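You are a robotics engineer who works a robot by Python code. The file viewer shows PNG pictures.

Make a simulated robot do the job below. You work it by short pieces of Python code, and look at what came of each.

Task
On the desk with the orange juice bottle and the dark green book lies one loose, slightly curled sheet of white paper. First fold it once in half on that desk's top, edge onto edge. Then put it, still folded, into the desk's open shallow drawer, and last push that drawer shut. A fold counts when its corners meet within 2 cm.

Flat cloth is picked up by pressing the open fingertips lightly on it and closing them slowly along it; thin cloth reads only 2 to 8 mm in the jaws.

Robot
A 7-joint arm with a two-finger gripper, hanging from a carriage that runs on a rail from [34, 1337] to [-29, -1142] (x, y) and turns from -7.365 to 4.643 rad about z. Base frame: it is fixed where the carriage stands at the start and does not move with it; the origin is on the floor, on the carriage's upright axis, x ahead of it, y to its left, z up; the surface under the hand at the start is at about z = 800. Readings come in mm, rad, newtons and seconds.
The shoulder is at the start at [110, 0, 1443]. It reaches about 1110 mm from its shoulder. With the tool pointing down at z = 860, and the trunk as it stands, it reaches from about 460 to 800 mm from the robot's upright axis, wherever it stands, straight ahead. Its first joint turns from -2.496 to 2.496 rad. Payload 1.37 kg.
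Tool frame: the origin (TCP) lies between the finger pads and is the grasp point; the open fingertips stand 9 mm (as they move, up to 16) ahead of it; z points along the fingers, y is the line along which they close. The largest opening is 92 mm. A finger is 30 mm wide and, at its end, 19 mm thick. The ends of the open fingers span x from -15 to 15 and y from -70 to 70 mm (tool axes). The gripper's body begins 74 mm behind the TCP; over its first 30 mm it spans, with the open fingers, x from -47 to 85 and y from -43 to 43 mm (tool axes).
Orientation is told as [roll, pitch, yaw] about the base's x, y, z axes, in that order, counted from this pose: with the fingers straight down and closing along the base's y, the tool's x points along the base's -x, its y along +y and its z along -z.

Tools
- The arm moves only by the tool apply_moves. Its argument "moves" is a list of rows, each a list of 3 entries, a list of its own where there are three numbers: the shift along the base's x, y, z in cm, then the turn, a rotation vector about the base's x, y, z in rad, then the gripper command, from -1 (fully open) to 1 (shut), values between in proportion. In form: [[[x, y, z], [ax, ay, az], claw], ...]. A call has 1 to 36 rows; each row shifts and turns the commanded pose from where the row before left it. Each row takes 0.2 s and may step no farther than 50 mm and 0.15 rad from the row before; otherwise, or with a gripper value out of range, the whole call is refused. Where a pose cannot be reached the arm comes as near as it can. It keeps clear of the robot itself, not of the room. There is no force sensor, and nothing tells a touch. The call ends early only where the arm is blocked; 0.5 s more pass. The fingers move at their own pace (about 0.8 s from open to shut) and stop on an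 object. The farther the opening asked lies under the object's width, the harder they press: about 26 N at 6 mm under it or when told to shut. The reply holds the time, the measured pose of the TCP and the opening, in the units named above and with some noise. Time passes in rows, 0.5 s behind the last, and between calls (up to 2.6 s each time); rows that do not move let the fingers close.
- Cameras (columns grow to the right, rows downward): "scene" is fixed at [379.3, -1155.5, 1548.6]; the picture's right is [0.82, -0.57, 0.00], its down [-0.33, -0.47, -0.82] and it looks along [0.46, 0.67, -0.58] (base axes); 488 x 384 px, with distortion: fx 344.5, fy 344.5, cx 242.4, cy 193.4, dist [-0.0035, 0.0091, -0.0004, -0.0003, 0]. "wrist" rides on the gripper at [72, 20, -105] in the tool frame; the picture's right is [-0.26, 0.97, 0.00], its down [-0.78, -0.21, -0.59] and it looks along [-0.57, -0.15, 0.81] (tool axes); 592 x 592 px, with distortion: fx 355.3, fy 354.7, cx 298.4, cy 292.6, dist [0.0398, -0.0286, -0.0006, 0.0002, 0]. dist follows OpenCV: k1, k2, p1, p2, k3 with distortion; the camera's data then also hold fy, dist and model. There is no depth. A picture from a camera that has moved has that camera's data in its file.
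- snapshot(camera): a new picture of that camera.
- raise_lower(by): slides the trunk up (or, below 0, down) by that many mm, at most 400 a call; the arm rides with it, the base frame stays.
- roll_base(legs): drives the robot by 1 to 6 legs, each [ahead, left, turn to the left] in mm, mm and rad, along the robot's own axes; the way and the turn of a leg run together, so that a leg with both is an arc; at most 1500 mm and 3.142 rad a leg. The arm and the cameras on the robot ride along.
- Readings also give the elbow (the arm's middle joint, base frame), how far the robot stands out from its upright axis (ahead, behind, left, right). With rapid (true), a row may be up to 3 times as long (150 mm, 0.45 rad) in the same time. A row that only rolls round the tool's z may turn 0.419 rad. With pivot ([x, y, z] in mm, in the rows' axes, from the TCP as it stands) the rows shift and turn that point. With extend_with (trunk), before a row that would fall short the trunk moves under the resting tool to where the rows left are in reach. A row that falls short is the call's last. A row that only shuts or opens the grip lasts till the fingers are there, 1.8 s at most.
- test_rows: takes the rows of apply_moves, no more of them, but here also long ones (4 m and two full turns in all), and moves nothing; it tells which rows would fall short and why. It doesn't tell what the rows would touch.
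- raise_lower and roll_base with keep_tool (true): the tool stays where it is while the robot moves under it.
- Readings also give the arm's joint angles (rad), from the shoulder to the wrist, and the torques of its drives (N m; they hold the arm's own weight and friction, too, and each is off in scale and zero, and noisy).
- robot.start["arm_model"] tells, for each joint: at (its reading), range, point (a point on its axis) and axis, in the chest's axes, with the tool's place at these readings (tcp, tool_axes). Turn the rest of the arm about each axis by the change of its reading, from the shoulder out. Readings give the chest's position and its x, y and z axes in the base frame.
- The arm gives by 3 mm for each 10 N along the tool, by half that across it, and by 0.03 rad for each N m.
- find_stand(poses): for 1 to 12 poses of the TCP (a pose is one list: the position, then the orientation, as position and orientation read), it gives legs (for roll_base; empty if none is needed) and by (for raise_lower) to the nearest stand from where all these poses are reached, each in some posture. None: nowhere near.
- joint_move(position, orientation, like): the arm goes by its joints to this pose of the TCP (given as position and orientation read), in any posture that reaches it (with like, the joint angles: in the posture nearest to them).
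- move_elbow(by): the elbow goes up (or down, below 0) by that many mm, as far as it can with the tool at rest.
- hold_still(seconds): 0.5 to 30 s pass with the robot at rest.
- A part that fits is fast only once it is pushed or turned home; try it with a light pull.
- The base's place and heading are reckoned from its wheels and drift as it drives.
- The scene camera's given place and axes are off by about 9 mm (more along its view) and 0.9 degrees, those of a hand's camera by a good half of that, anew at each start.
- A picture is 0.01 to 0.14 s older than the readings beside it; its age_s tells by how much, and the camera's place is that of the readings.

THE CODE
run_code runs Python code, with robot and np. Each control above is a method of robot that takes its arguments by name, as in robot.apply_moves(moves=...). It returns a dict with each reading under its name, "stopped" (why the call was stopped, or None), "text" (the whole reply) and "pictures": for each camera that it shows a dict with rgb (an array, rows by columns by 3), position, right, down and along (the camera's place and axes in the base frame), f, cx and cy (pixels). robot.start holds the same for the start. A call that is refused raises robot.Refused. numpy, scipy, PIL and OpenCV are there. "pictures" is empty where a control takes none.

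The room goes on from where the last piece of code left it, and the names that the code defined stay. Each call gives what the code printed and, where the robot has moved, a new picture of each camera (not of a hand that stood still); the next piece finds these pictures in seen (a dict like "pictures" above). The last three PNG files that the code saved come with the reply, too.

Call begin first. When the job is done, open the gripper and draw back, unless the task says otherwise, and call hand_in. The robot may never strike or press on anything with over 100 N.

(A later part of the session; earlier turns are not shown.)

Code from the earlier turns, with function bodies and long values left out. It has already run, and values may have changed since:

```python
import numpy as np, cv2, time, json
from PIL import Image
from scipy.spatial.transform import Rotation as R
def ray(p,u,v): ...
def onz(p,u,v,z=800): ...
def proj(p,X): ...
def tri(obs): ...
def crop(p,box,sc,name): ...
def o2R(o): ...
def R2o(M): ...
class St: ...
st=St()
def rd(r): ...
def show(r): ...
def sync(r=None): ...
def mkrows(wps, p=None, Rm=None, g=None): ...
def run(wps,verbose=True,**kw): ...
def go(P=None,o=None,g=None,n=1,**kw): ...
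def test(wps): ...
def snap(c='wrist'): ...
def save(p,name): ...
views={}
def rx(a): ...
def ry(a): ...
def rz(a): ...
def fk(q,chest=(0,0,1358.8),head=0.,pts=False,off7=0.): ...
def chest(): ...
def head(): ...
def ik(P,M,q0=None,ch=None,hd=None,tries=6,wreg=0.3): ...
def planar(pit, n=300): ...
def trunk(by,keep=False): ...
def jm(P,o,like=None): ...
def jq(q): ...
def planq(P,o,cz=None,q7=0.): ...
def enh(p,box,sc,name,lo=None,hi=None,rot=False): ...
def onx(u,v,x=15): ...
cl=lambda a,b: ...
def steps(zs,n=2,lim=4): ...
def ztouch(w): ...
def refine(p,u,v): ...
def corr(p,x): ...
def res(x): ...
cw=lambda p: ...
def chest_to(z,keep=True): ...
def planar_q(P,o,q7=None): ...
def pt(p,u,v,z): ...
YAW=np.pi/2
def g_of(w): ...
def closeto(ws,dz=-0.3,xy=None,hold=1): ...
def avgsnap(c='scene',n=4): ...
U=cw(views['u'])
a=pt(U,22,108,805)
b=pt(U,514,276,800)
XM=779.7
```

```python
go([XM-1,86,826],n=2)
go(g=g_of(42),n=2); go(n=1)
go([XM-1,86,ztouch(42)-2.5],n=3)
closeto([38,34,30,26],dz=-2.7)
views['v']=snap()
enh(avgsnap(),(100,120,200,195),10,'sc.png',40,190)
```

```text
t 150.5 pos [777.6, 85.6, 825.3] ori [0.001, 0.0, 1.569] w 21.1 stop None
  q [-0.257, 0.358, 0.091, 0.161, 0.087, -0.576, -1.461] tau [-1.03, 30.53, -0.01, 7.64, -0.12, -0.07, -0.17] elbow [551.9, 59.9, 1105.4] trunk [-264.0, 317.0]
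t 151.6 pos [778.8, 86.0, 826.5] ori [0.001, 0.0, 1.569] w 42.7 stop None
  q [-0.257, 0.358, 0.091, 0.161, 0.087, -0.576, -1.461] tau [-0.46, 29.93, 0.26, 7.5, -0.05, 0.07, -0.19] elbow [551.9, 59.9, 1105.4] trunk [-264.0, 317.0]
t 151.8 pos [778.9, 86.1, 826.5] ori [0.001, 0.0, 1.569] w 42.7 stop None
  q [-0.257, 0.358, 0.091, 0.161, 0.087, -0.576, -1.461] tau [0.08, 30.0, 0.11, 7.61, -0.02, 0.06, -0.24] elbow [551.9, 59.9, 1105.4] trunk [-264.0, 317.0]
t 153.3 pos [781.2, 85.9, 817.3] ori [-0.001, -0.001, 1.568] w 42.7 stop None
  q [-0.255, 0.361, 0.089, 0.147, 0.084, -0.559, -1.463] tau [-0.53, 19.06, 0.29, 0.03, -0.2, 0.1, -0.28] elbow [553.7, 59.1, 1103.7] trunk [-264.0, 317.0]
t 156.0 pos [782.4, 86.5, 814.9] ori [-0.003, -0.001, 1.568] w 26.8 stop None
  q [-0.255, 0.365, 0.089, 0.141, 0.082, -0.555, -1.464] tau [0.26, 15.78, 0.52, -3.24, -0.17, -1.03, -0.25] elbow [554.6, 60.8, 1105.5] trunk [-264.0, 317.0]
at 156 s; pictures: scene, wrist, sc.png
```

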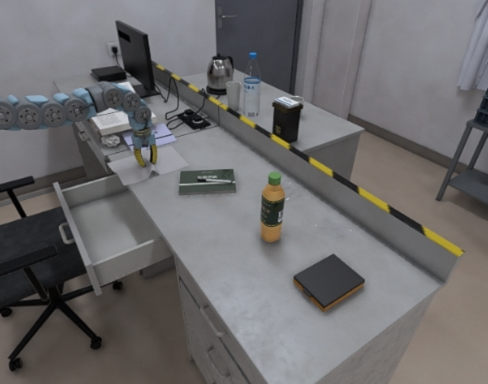

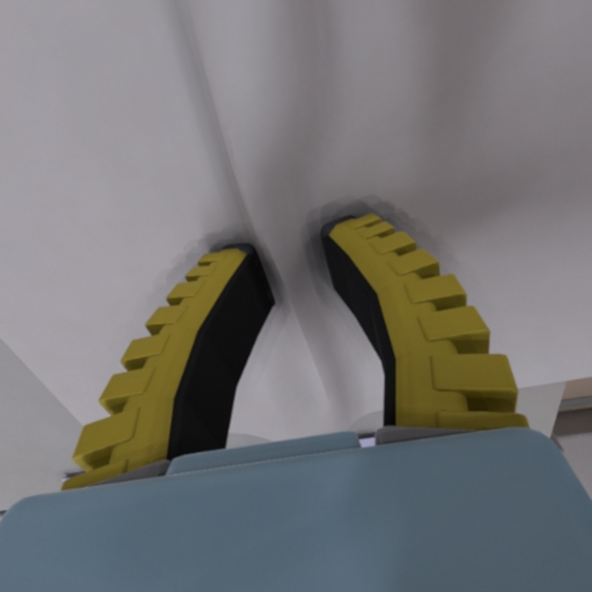

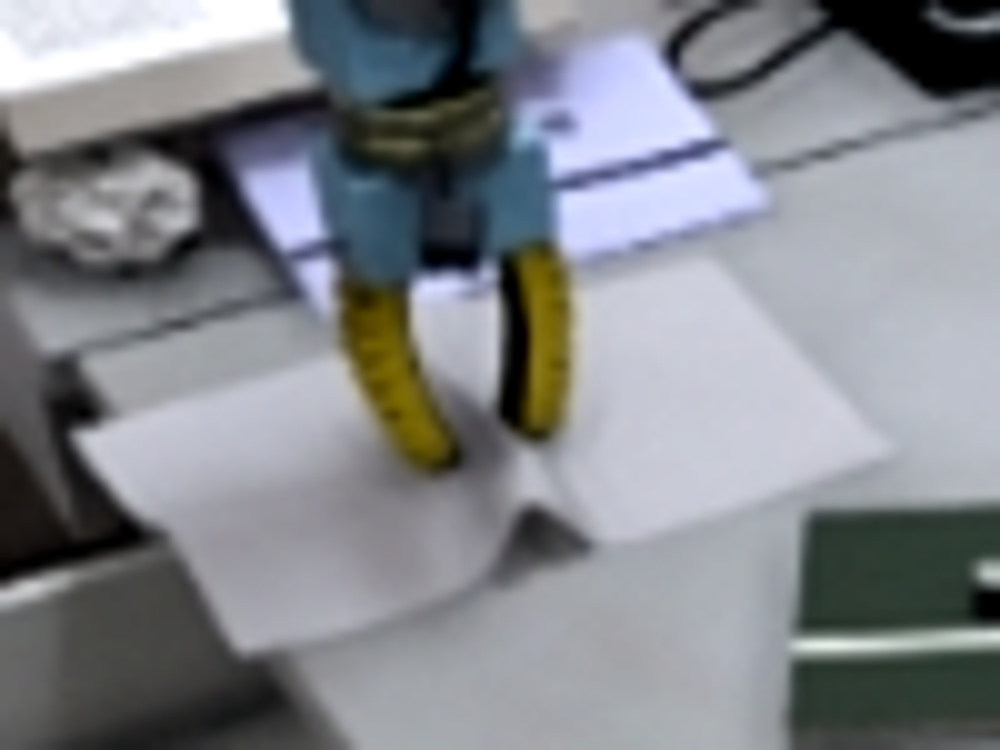

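```python
V=avgsnap('wrist',4); views['v']=V
enh(V,(0,0,592,470),2,'w.png',70,170)
V=cw(V)
print('far edge',onz(V,0,343,802),onz(V,80,428,802))
print('side',onz(V,525,387,801),onz(V,565,382,801), onz(V,592,376,801))
for z in (808,815,822): print(z,onz(V,300,100,z),onz(V,290,280,z),onz(V,335,420,z))
```

```text
far edge [923.9    90.016 802.   ] [929.004 158.162 802.   ]
side [686.306 187.37  801.   ] [667.236 188.382 801.   ] [654.958 186.976 801.   ]
808 [763.829  28.581 808.   ] [783.545  87.089 808.   ] [785.189 180.546 808.   ]
815 [763.592  27.658 815.   ] [782.104  82.591 815.   ] [783.647 170.339 815.   ]
822 [763.356  26.735 822.   ] [780.663  78.094 822.   ] [782.106 160.131 822.   ]
at 156 s; pictures: w.png
```

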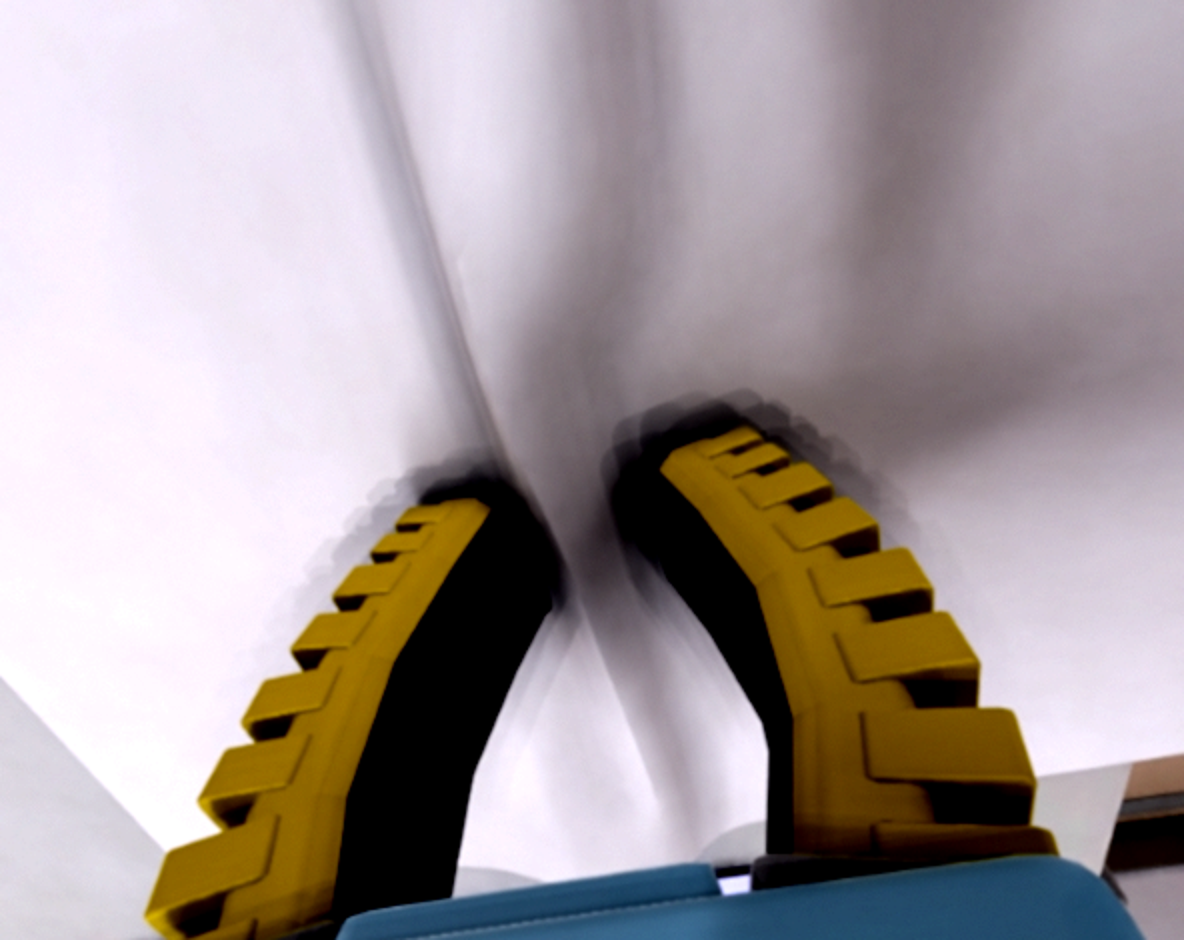

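```python
for z in (805,812,818,824): print(z,[onz(V,u/2,v/2,z)[:2].round(1) for u,v in [(350,0),(410,170),(470,360),(530,490),(580,600),(660,800)]])
Sn=avgsnap('scene',6)
enh(Sn,(100,135,200,195),12,'sc.png',60,180)
```

```text
805 [array([788.7,  -0.9]), array([789.1,  18.3]), array([790.7,  45.9]), array([788.8,  71.5]), array([786.9,  98.7]), array([784.8, 167.2])]
812 [array([787. ,  -0.1]), array([787.4,  18. ]), array([788.9,  43.9]), array([787.1,  68. ]), array([785.3,  93.6]), array([783.3, 158.1])]
818 [array([785.6,   0.7]), array([785.9,  17.8]), array([787.3,  42.3]), array([785.6,  65.1]), array([783.9,  89.2]), array([782.1, 150.2])]
824 [array([784.1,   1.4]), array([784.4,  17.6]), array([785.8,  40.6]), array([784.2,  62.1]), array([782.6,  84.9]), array([780.8, 142.4])]
at 156 s; pictures: sc.png
```

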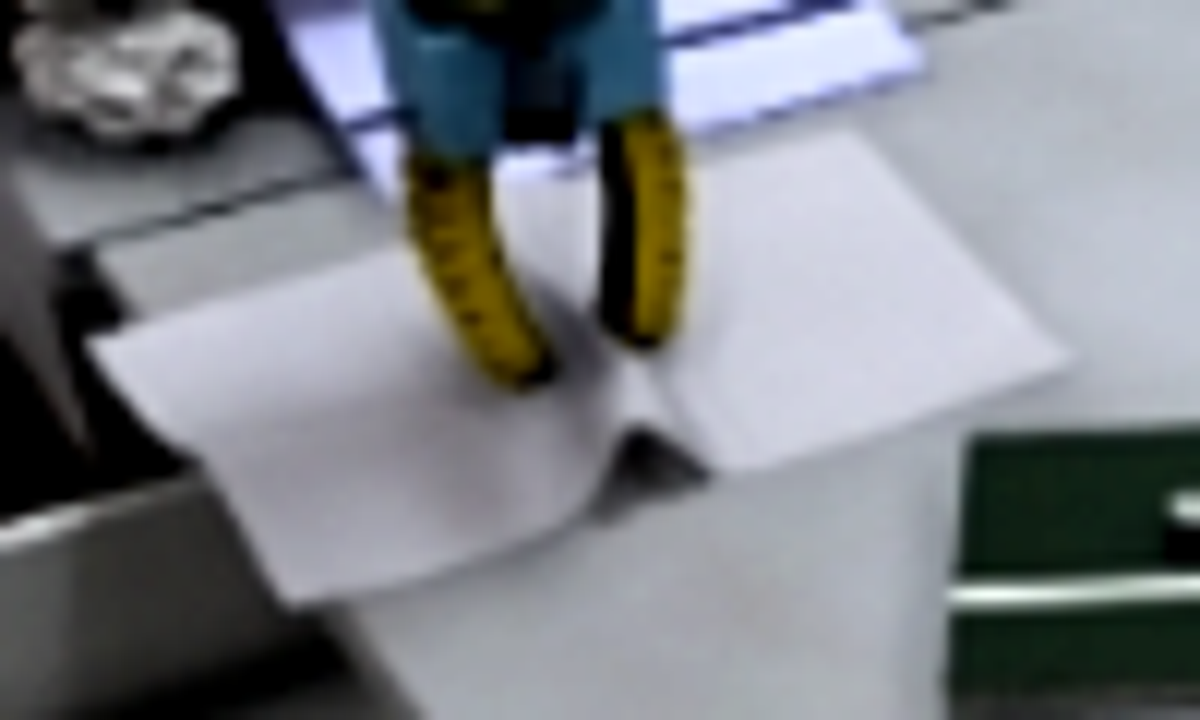

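```python
closeto([22,18,14],dz=-2.0)
V=avgsnap('wrist',3); views['w']=V
enh(V,(0,0,592,470),2,'w.png',70,170)
enh(avgsnap('scene',5),(100,135,200,195),12,'sc.png',60,180)
```

```text
t 158.1 pos [780.4, 86.0, 814.9] ori [-0.003, 0.004, 1.569] w 12.9 stop None
  q [-0.257, 0.363, 0.089, 0.143, 0.077, -0.555, -1.463] tau [-0.12, 18.04, -0.74, -1.88, -0.07, -0.64, -0.09] elbow [558.8, 63.1, 1102.5] trunk [-264.0, 317.0]
at 158 s; pictures: scene, wrist, w.png, sc.png
```

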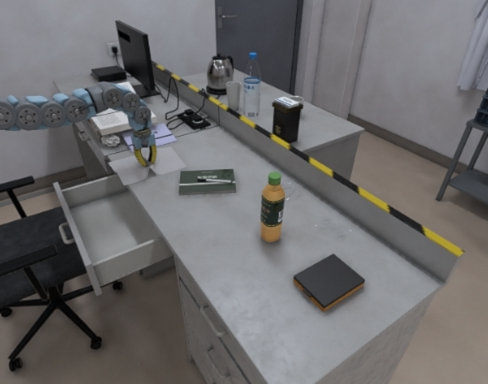

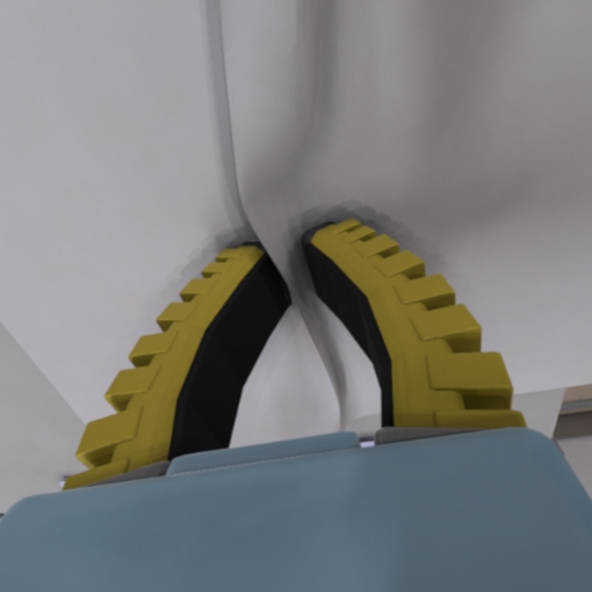

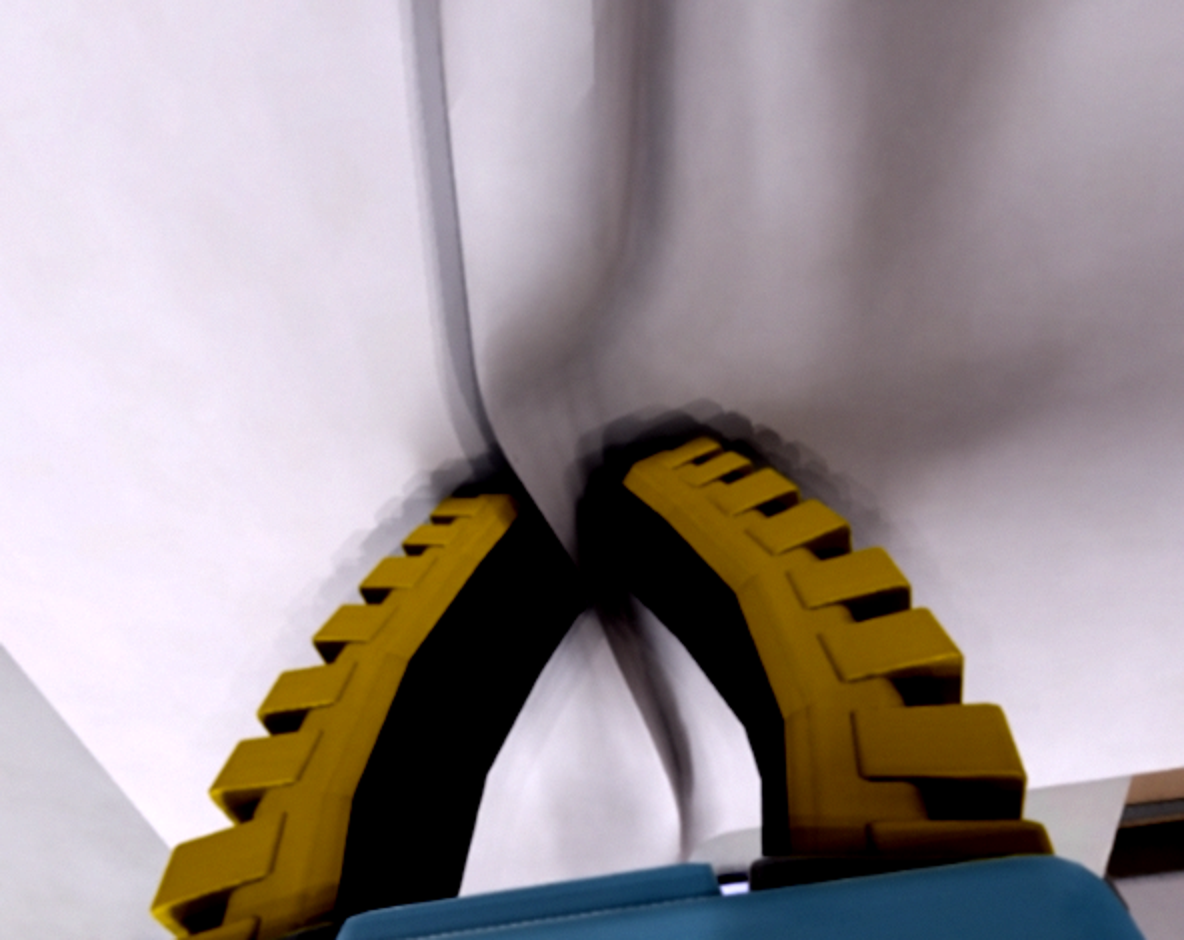

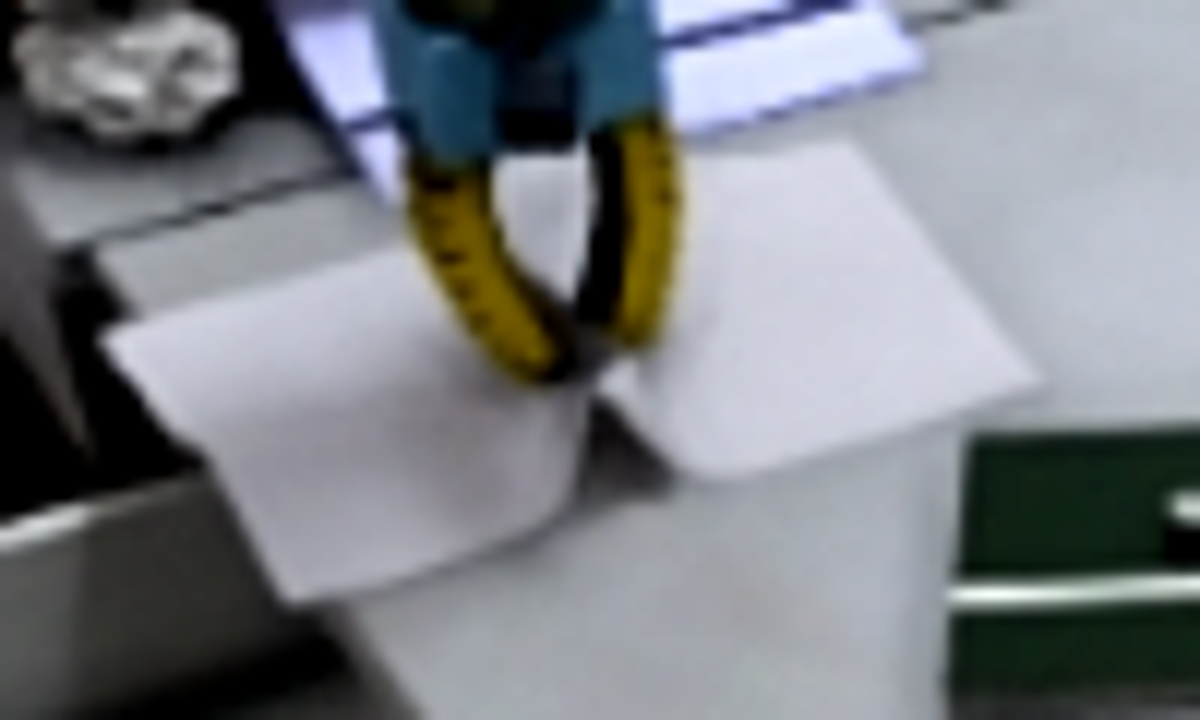

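```python
closeto([20,27,34,41],dz=-0.5,hold=0)
go([XM,86,835],n=4)
go([780,50,880],n=4,g=-1)
V=avgsnap('wrist',3); views['x']=V
enh(V,(0,0,592,470),2,'w.png',70,180)
enh(avgsnap('scene',5),(100,135,200,195),12,'sc.png',60,180)
```

```text
t 159.4 pos [779.8, 86.3, 817.0] ori [-0.001, -0.003, 1.568] w 39.9 stop None
  q [-0.253, 0.363, 0.087, 0.147, 0.084, -0.559, -1.463] tau [0.41, 22.77, 1.8, 2.55, -0.3, -0.27, -0.2] elbow [555.2, 62.9, 1106.3] trunk [-264.0, 317.0]
t 161.0 pos [780.1, 86.6, 835.0] ori [0.001, -0.001, 1.568] w 41.1 stop None
  q [-0.253, 0.36, 0.089, 0.168, 0.086, -0.585, -1.457] tau [-0.14, 30.53, 0.11, 6.91, -0.06, -0.03, -0.17] elbow [552.1, 59.4, 1107.2] trunk [-264.0, 317.0]
t 162.3 pos [780.1, 49.4, 880.3] ori [-0.001, -0.001, 1.568] w 91.8 stop None
  q [-0.215, 0.351, 0.108, 0.218, 0.115, -0.644, -1.503] tau [-0.37, 27.95, 0.92, 8.87, -0.23, -0.38, -0.18] elbow [554.1, 33.6, 1117.9] trunk [-264.0, 317.0]
at 162 s; pictures: scene, wrist, w.png, sc.png
```

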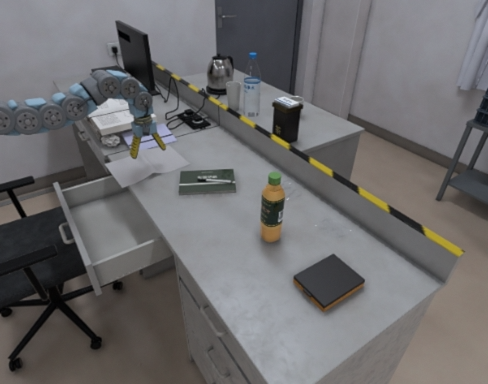

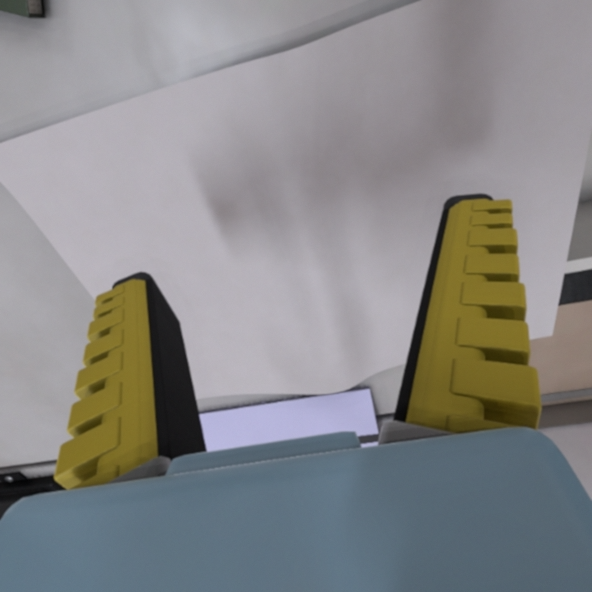

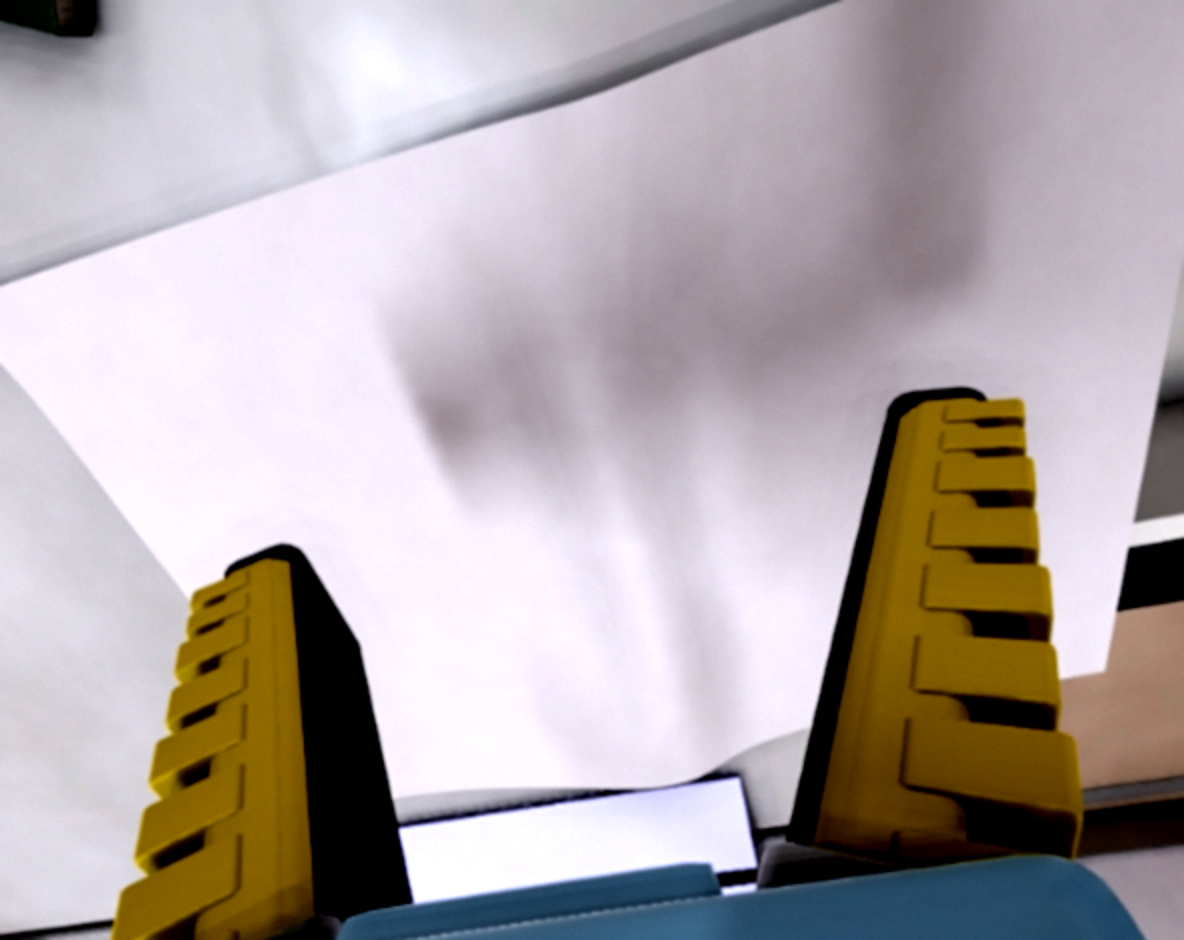

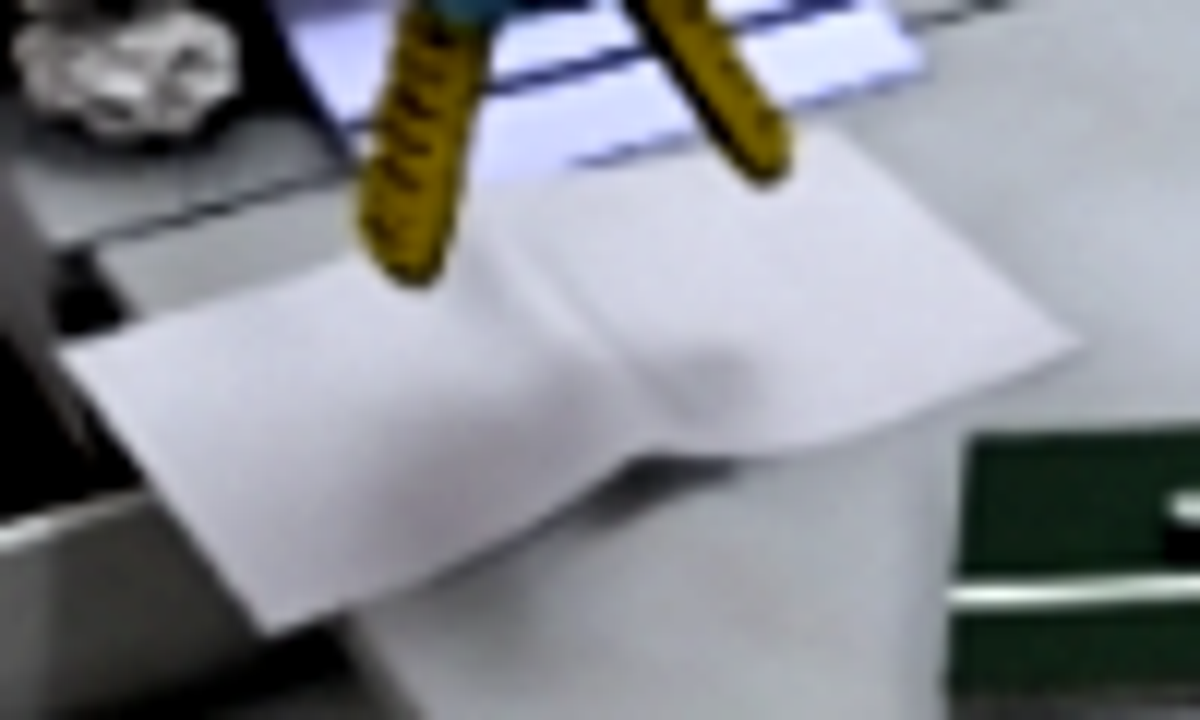

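```python
chest_to(1400)
def toolR(yaw,tiltvec):  # tiltvec: rotation vector applied after yaw
    return R.from_rotvec(tiltvec).as_matrix()@o2R([0,0,yaw])
Mv=toolR(YAW,[0.55,0,0])
print(ik(np.array([785,20,880.]),Mv,q0=st.last['joint angles']))
go([785,20,885],Mv,n=6)
V=avgsnap('wrist',3); views['y']=V
enh(V,(0,0,592,470),2,'w.png',70,180)
```

```text
t 163.7 pos [780.1, 49.5, 880.1] ori [-0.001, -0.001, 1.57] w 91.8 stop None
  q [-0.223, 0.353, 0.108, 0.176, 0.106, -0.59, -1.513] tau [0.21, 29.1, 1.11, 6.2, -0.09, 0.1, -0.19] elbow [553.4, 37.9, 1148.6] trunk [-315.0, 266.0]
(array([ 0.269,  0.443, -0.045, -0.003,  0.523, -0.482, -1.853]), np.float64(0.0006302462679655487))
t 165.7 pos [784.7, 18.7, 885.5] ori [-0.003, -0.546, 1.574] w 91.8 stop None
  q [0.145, 0.414, 0.038, 0.049, 0.557, -0.522, -1.833] tau [-1.36, 30.22, -1.26, 5.85, 0.96, -0.18, -0.09] elbow [571.5, -89.2, 1180.2] trunk [-315.0, 266.0]
at 166 s; pictures: scene, wrist, w.png
```

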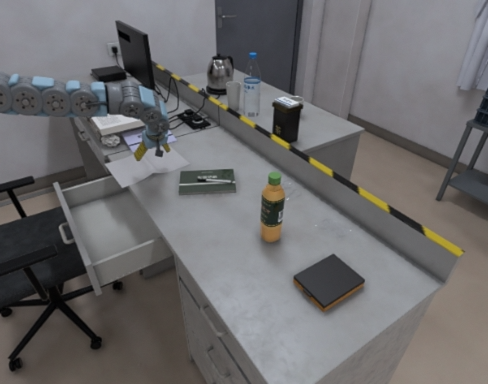

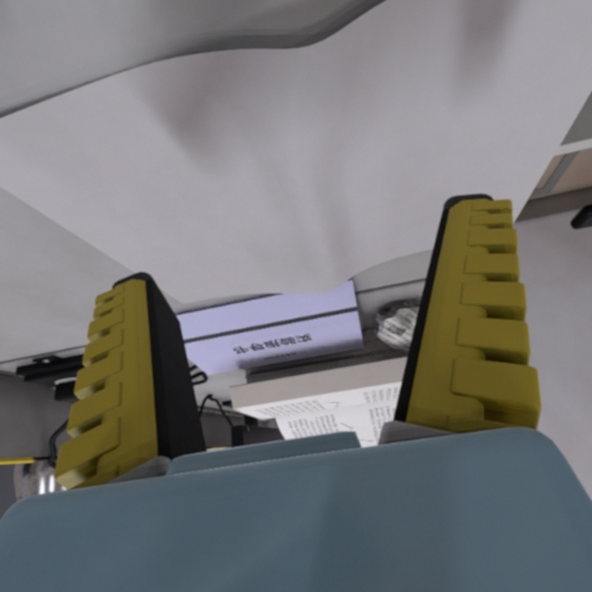

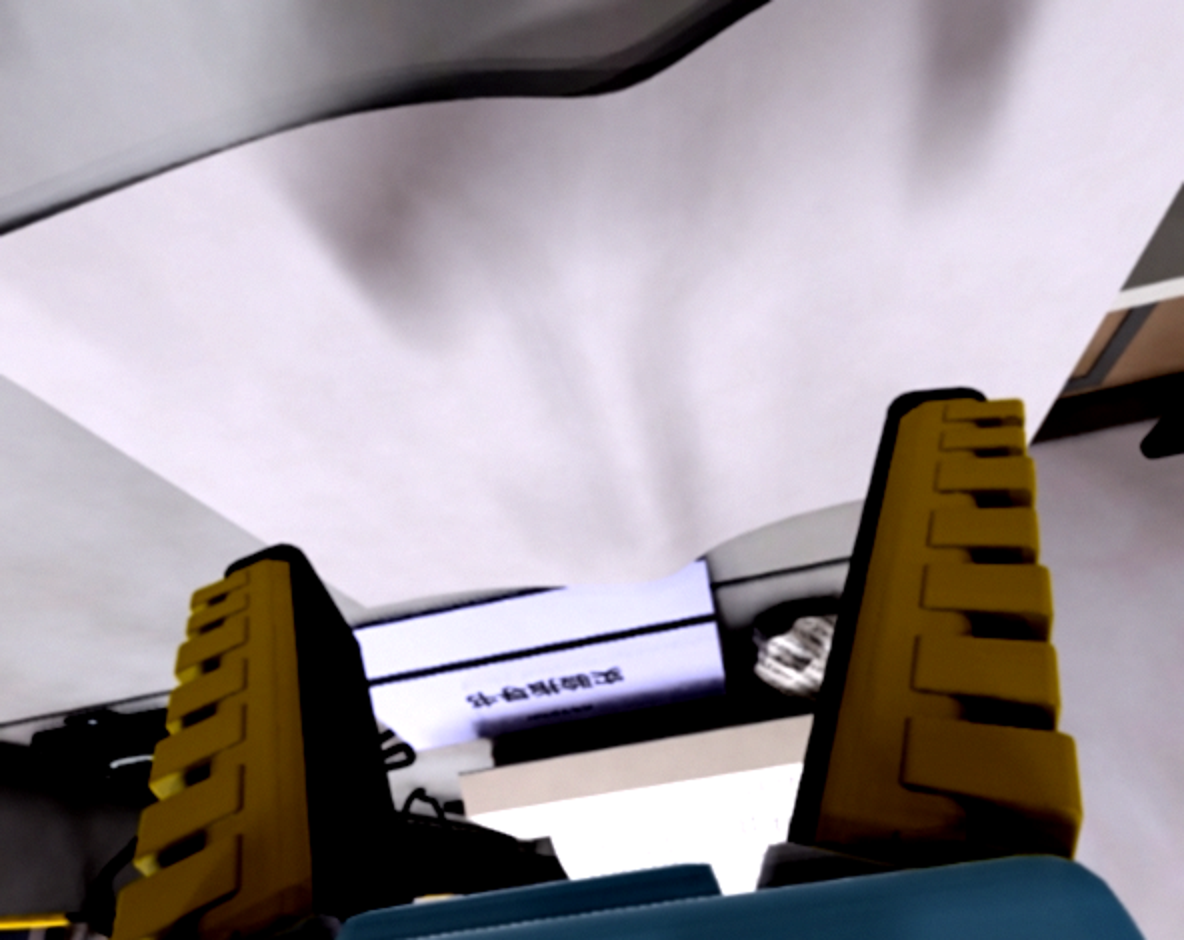

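```python
go([775,-70,895],toolR(YAW-0.15,[0.45,0,0]),n=6)
V=avgsnap('wrist',3); views['z']=V
enh(V,(0,0,592,470),2,'w.png',70,180)
```

```text
t 167.5 pos [774.9, -70.6, 895.6] ori [0.075, -0.451, 1.399] w 91.8 stop None
  q [0.154, 0.412, 0.099, 0.068, 0.496, -0.559, -1.752] tau [0.47, 25.05, 0.4, 15.24, 0.74, -1.43, -0.25] elbow [560.1, -131.9, 1186.0] trunk [-315.0, 266.0]
at 167 s; pictures: scene, wrist, w.png
```

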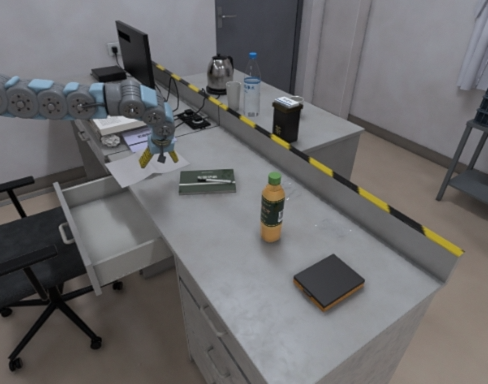

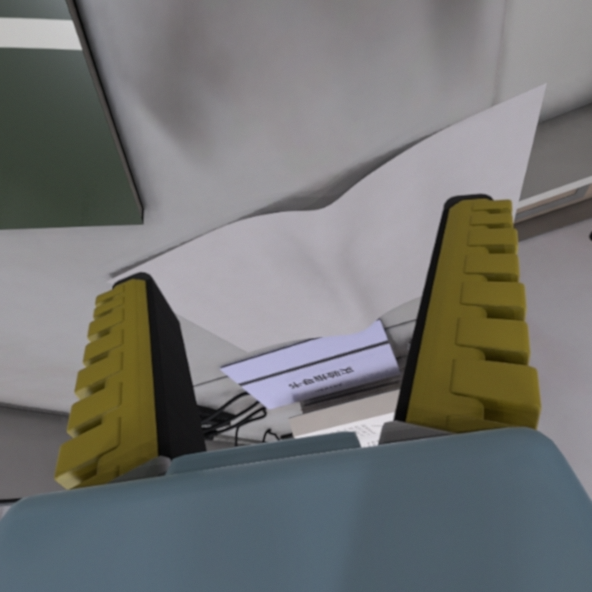

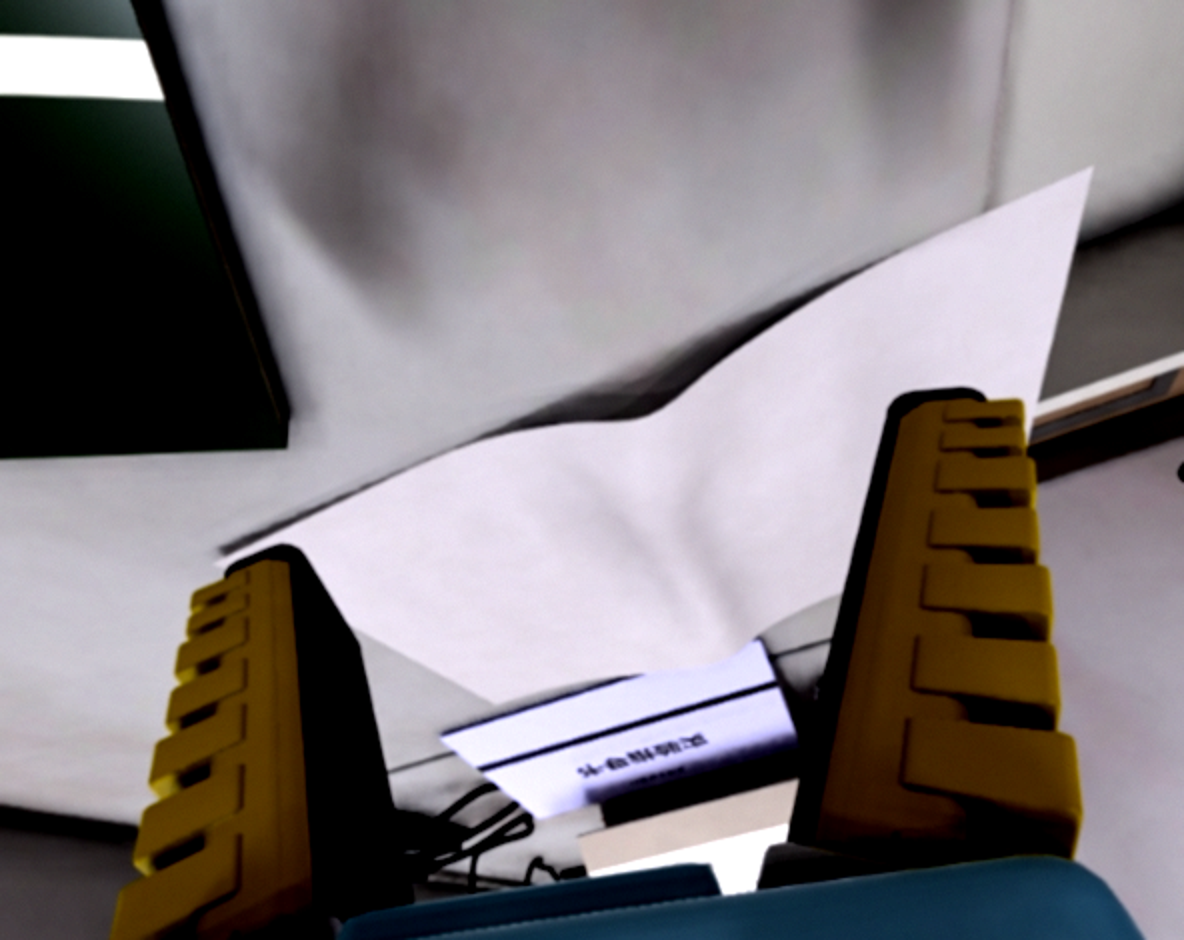

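```python
from scipy import ndimage as ndi
def ony(p,u,v,y):
    o,d=ray(p,u,v); return o+d*(y-o[1])/d[1]
def trace(p,guide,half=7,step=2):
    g=ndi.gaussian_filter(p['rgb'].astype(float).mean(2),0.8); gy=np.gradient(g,axis=0)
    gu,gv=np.array(guide,float).T; out=[]
    for u in np.arange(int(gu.min())+1,int(gu.max()),step):
        v0=int(round(np.interp(u,gu,gv))); lo=max(v0-half,1); seg=gy[lo:v0+half+1,u]; i=np.argmax(seg)
        if 0<i<len(seg)-1: i=i+0.5*(seg[i-1]-seg[i+1])/(seg[i-1]-2*seg[i]+seg[i+1])
        out.append((u,lo+i))
    return np.array(out)
Z=cw(views['z']);Y=cw(views['y']);Xv=cw(views['x'])
print('top view edge',[onz(Xv,u/2,v/2,z).round(1) for u,v,z in [(0,288,803),(350,165,803),(580,100,815),(840,0,806)]])
tz=trace(Z,[(112,279),(145,263),(245,219),(280,212),(320,209),(360,182),(440,131),(545,84)])
ty=trace(Y,[(0,118),(130,70),(200,53),(300,47),(330,37),(384,2)])
import matplotlib; matplotlib.use('Agg'); import matplotlib.pyplot as plt
```

```text
top view edge [array([910.9, -17.7, 803. ]), array([817.1, -19.2, 803. ]), array([764.3, -17.7, 815. ]), array([711.3, -19.7, 806. ])]
Traceback (most recent call last):
  File "code44", line 17, in <module>
    import matplotlib; matplotlib.use('Agg'); import matplotlib.pyplot as plt
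    ^^^^^^^^^^^^^^^^^
ModuleNotFoundError: No module named 'matplotlib'
at 167 s; pictures: none, as the robot has not moved
```

```python
def plot(curves,name,xr,yr,W=1200,Hh=400,gx=20,gy=5):
    im=np.full((Hh,W,3),255,np.uint8)
    fx=lambda x:int((x-xr[0])/(xr[1]-xr[0])*W); fy=lambda y:int(Hh-(y-yr[0])/(yr[1]-yr[0])*Hh)
    for x in np.arange(np.ceil(xr[0]/gx)*gx,xr[1],gx): cv2.line(im,(fx(x),0),(fx(x),Hh),(220,220,220)); cv2.putText(im,'%g'%x,(fx(x),Hh-4),0,0.4,(0,0,0))
    for y in np.arange(np.ceil(yr[0]/gy)*gy,yr[1],gy): cv2.line(im,(0,fy(y)),(W,fy(y)),(220,220,220)); cv2.putText(im,'%g'%y,(2,fy(y)),0,0.4,(0,0,0))
    for c,col in zip(curves,[(255,0,0),(0,0,255),(0,160,0),(200,0,200),(0,150,150)]*3):
        for x,y in c: cv2.circle(im,(fx(x),fy(y)),2,col,-1)
    if name: Image.fromarray(im).save(name)
    return im
cz=np.array([ony(Z,u,v,-19) for u,v in tz]);cy=np.array([ony(Y,u,v,-19) for u,v in ty])
def slope(c,k=2): return np.c_[(c[k:,0]+c[:-k,0])/2,np.degrees(np.arctan((c[k:,2]-c[:-k,2])/(c[k:,0]-c[:-k,0])))]
Image.fromarray(np.vstack([plot([cz[:,::2],cy[:,::2]],None,(620,940),(790,825)),plot([slope(cz),slope(cy)],None,(620,940),(-25,25))])).save('pl.png')
print(ony(Z,545.5,83.5,-19),ony(Z,107,282,-19))
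```

```text
[633.015 -19.    798.157] [922.467 -19.    806.262]
at 167 s; pictures: pl.png
```

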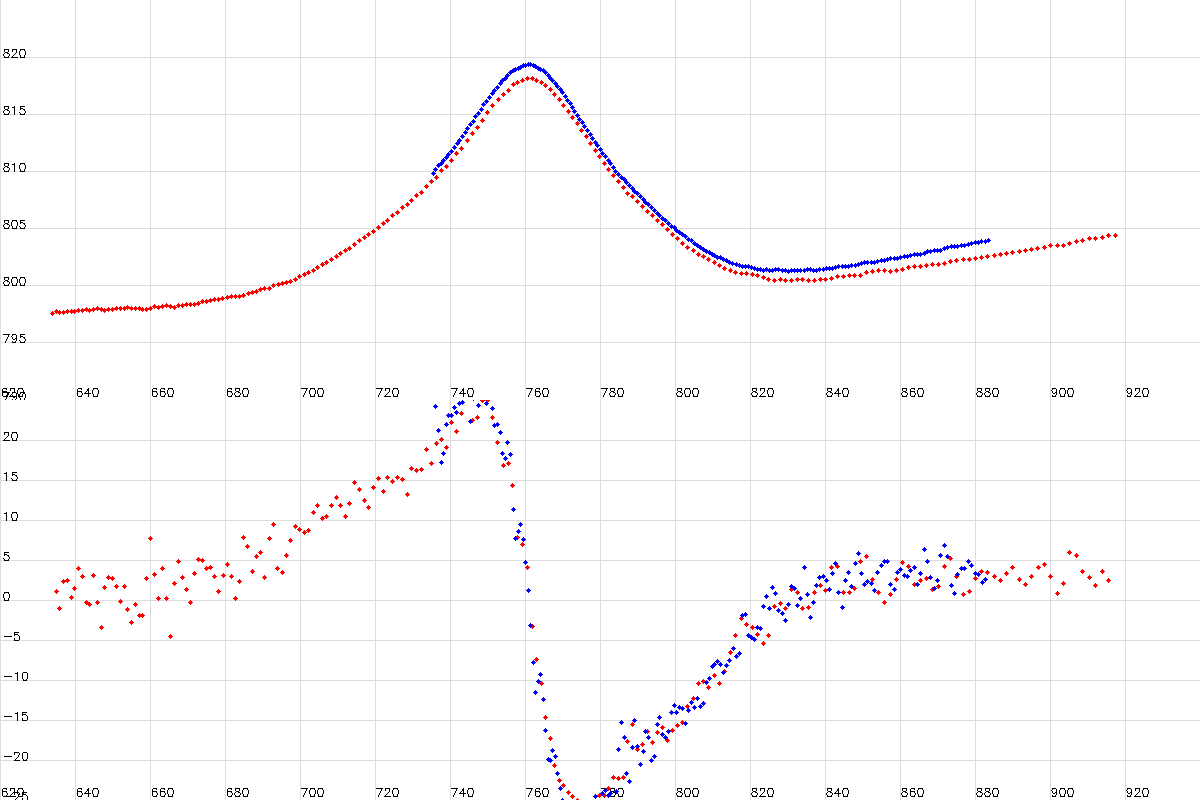

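```python
for nm,P_,pts in [('z',Z,[(497,703),(560,690),(640,674),(710,668),(735,658),(760,637),(835,596)]),('y',Y,[(365,607),(460,588),(565,586),(640,584),(670,576),(705,555),(790,515),(862,497)]),('x',Xv,[(400,798),(500,789),(600,789),(670,785),(700,778),(730,760),(808,728),(1105,670)])]:
    print(nm,[ony(P_,u/2,v/2,190).round(1)[::2].tolist() for u,v in pts])
enh(views['z'],(200,180,440,380),5,'w.png',135,175)
enh(views['y'],(150,20,440,320),4,'w2.png',125,175)
```

```text
z [[922.5, 799.1], [881.1, 803.8], [831.7, 809.5], [792.4, 818.7], [777.8, 817.5], [761.6, 810.2], [717.5, 800.9]]
y [[923.2, 798.3], [875.4, 799.3], [825.8, 809.6], [792.3, 816.4], [778.8, 815.6], [762.1, 809.4], [723.1, 799.4], [692.7, 798.5]]
x [[900.4, 801.6], [856.6, 806.2], [815.8, 814.5], [789.2, 818.1], [778.0, 817.3], [766.1, 811.5], [735.7, 803.0], [632.9, 800.1]]
at 167 s; pictures: w.png, w2.png
```

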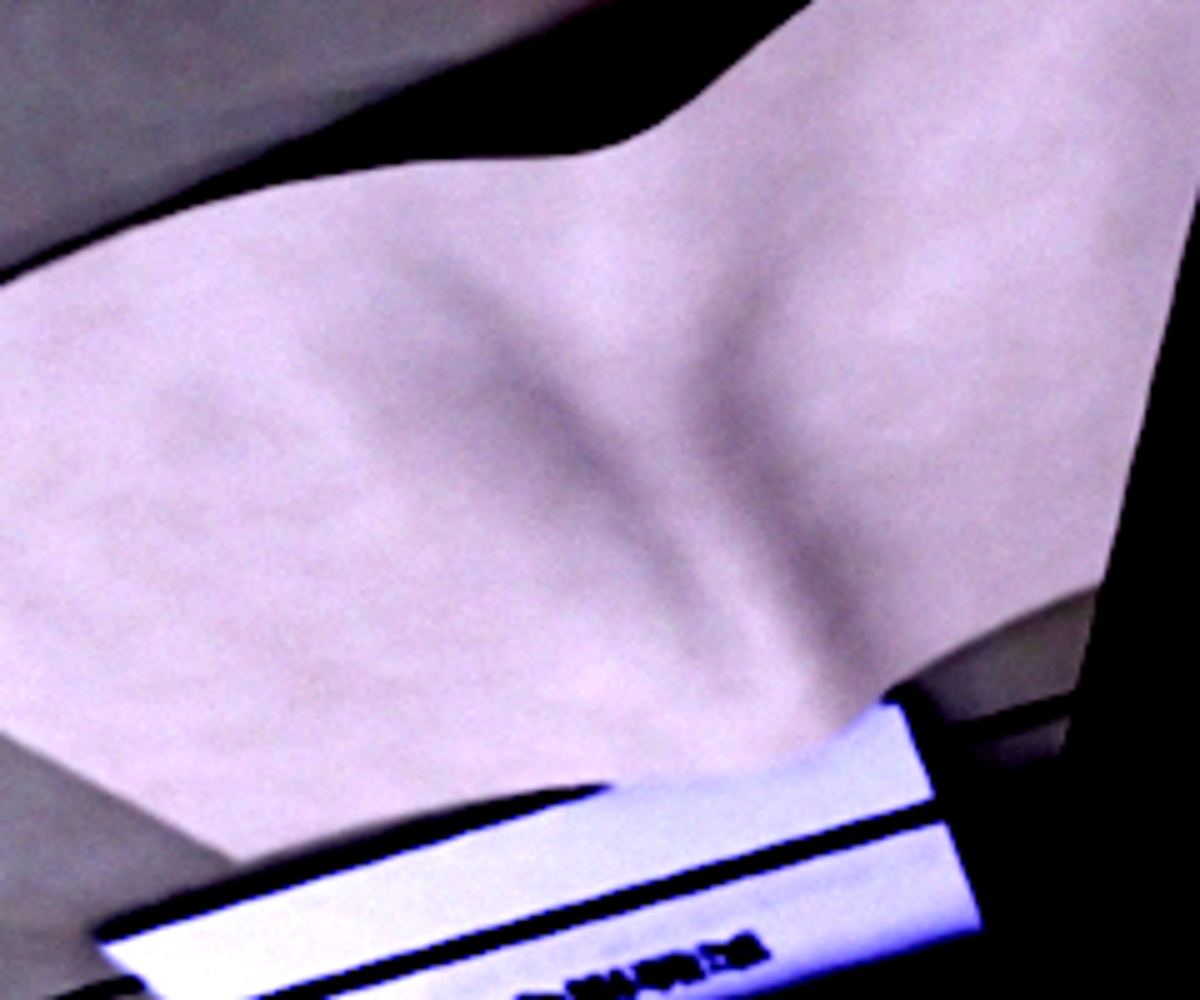

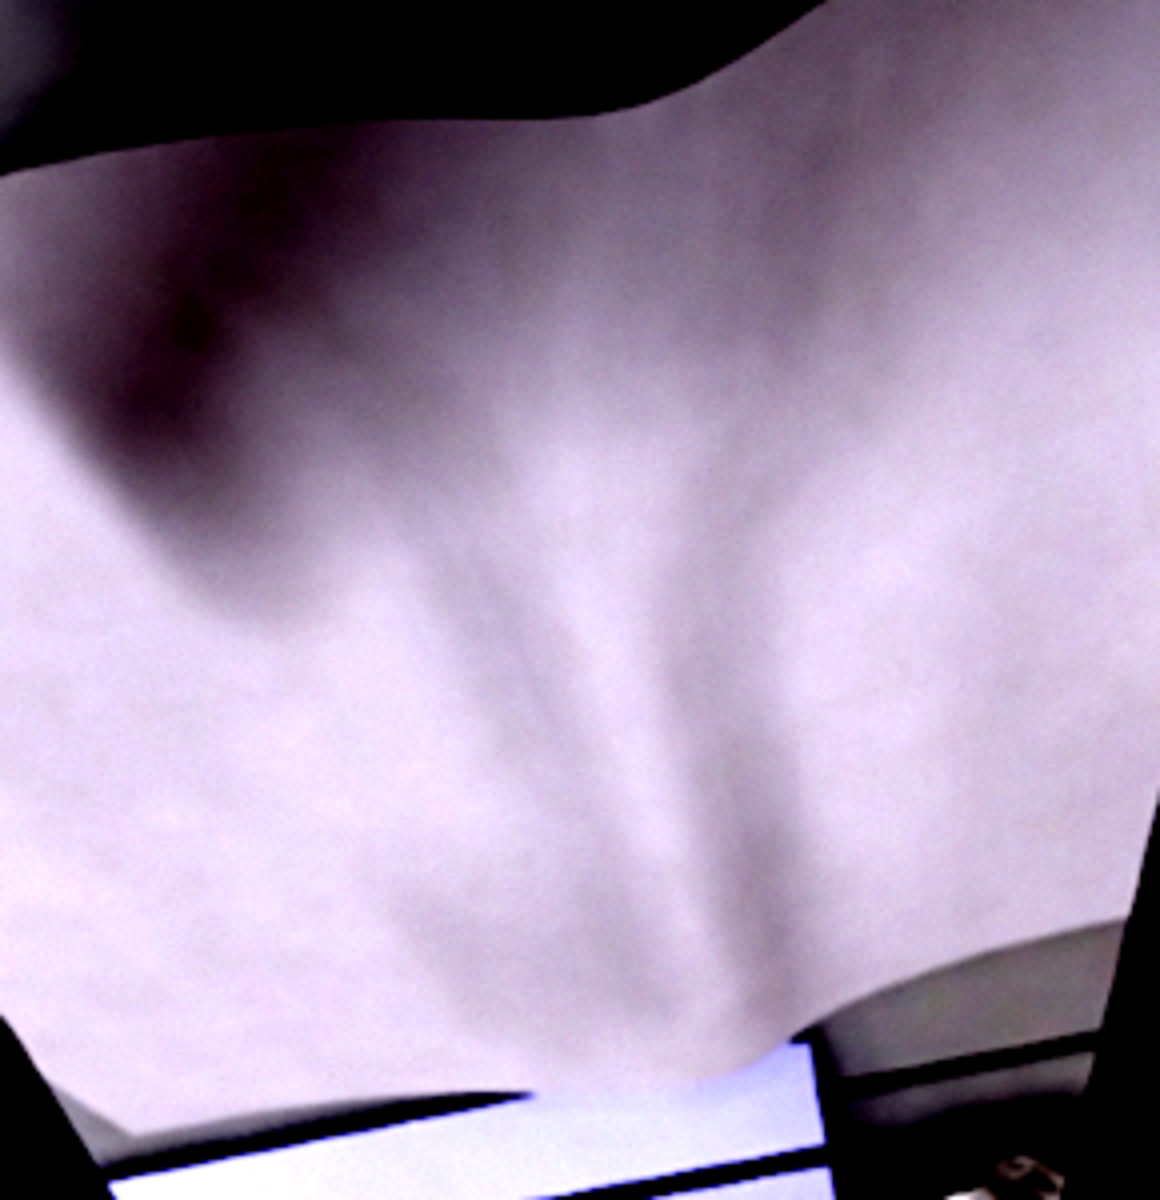

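```python
from scipy.optimize import minimize
Hc=297/16
def sheet(th0,thp,Lg=68.,selfc=False):
    # th: segment angles; energy in units w=1
    Bq=Lg**3
    def geom(x):
        th=x[:16]; X=np.r_[0,np.cumsum(Hc*np.cos(th))]; Z=x[16]*20+np.r_[0,np.cumsum(Hc*np.sin(th))]; return X,Z
    m=np.r_[.5,np.ones(15),.5]*Hc
    def E(x):
        X,Z=geom(x); return (0.5*Bq/Hc*np.sum((np.diff(x[:16])-thp)**2)+m@Z)/1e4
    o=minimize(E,np.r_[th0,0.1],constraints=[{'type':'ineq','fun':lambda x:geom(x)[1]/20}],method='SLSQP',options={'maxiter':500,'ftol':1e-10})
    return geom(o.x)+(np.degrees(np.diff(o.x[:16])),)
for a in (40,50,60,70,80):
    tp=np.zeros(15);tp[7]=-np.radians(a)
    X,Zs,d=sheet(np.r_[np.zeros(7),.3,-.3,np.zeros(7)],tp);print('tent',a,Zs.max().round(1),d[4:9].round(0))
for a in (0,40,60,80,100,120,140,160):
    tp=np.zeros(15);tp[7]=np.radians(a)
    X,Zs,d=sheet(np.r_[np.zeros(7),.5,2.4,3.1,np.full(6,3.25)],tp);print('fold',a,'tip',X[-1].round(0),Zs[-1].round(0),'top',Zs.max().round(0),d[4:12].round(0))
```

```text
tent 40 8.8 [  3.   6.   7. -32.   7.]
tent 50 11.6 [  4.   7.   9. -41.   9.]
tent 60 15.1 [  5.   8.  10. -50.  10.]
tent 70 18.5 [  6.   9.  11. -58.  11.]
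tent 80 21.9 [  8.  10.  12. -67.  12.]
fold 0 tip 297.0 0.0 top 0.0 [ 0.  0.  0. -0.  0.  0. -0.  0.]
fold 40 tip 296.0 -0.0 top 5.0 [ -2.  -5. -10.  24. -10.  -5.  -2.   1.]
fold 60 tip 9.0 0.0 top 38.0 [ 3. 15. 25. 93. 26. 19. 13.  8.]
fold 80 tip 6.0 0.0 top 30.0 [  0.  11.  21. 109.  23.  16.  11.   6.]
fold 100 tip 3.0 -0.0 top 23.0 [ -0.   8.  18. 125.  19.  13.   8.   4.]
fold 120 tip 1.0 -0.0 top 16.0 [ -0.   5.  14. 141.  15.   9.   5.   2.]
fold 140 tip 0.0 0.0 top 8.0 [  0.   1.  10. 157.  11.   6.   2.  -1.]
fold 160 tip 0.0 0.0 top 3.0 [ -0.  -0.   5. 171.   6.   2.  -0.  -1.]
at 167 s; pictures: none, as the robot has not moved
```

```python
go([780.5,35,880],[0,0,YAW],n=6,g=g_of(20))
chest_to(1345)
go([780.5,35,845],n=3)
V=avgsnap('wrist',2); enh(V,(0,0,592,470),2,'w0.png',70,180)
go([780,35,822],n=5)
go([780,35,ztouch(20)-2.0],n=3)
V=avgsnap('wrist',2); enh(V,(0,0,592,470),2,'w.png',70,180)
enh(avgsnap('scene',5),(100,135,200,195),12,'sc.png',60,180)
```

```text
t 169.2 pos [779.3, 34.3, 879.6] ori [0.0, 0.004, 1.572] w 21.0 stop None
  q [-0.173, 0.351, 0.087, 0.178, 0.084, -0.588, -1.534] tau [-0.17, 30.38, 0.38, 3.85, -0.06, 0.52, -0.07] elbow [552.7, 28.3, 1150.3] trunk [-315.0, 266.0]
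t 170.7 pos [779.5, 34.3, 880.8] ori [0.001, 0.001, 1.573] w 21.0 stop None
  q [-0.143, 0.349, 0.072, 0.227, 0.077, -0.654, -1.525] tau [0.55, 29.3, 0.02, 8.14, -0.06, -0.16, -0.24] elbow [552.1, 23.5, 1115.8] trunk [-261.0, 320.0]
t 171.8 pos [779.4, 32.8, 847.2] ori [0.001, 0.001, 1.573] w 21.0 stop None
  q [-0.141, 0.346, 0.068, 0.202, 0.073, -0.618, -1.529] tau [-0.47, 29.96, 0.13, 8.09, -0.18, -0.29, -0.16] elbow [551.6, 20.1, 1102.8] trunk [-261.0, 320.0]
t 173.5 pos [779.8, 31.8, 821.8] ori [0.001, 0.001, 1.573] w 21.0 stop None
  q [-0.14, 0.347, 0.066, 0.18, 0.068, -0.588, -1.534] tau [-0.9, 30.91, 0.78, 7.54, -0.15, -0.09, -0.18] elbow [555.4, 24.9, 1092.8] trunk [-261.0, 320.0]
t 174.3 pos [779.4, 32.5, 816.5] ori [0.003, 0.001, 1.573] w 21.9 stop None
  q [-0.141, 0.351, 0.065, 0.168, 0.065, -0.576, -1.534] tau [-1.13, 15.05, -2.31, -1.97, 0.04, 0.74, -0.28] elbow [553.1, 21.3, 1093.6] trunk [-261.0, 320.0]
at 175 s; pictures: scene, wrist, w0.png, w.png, sc.png
```

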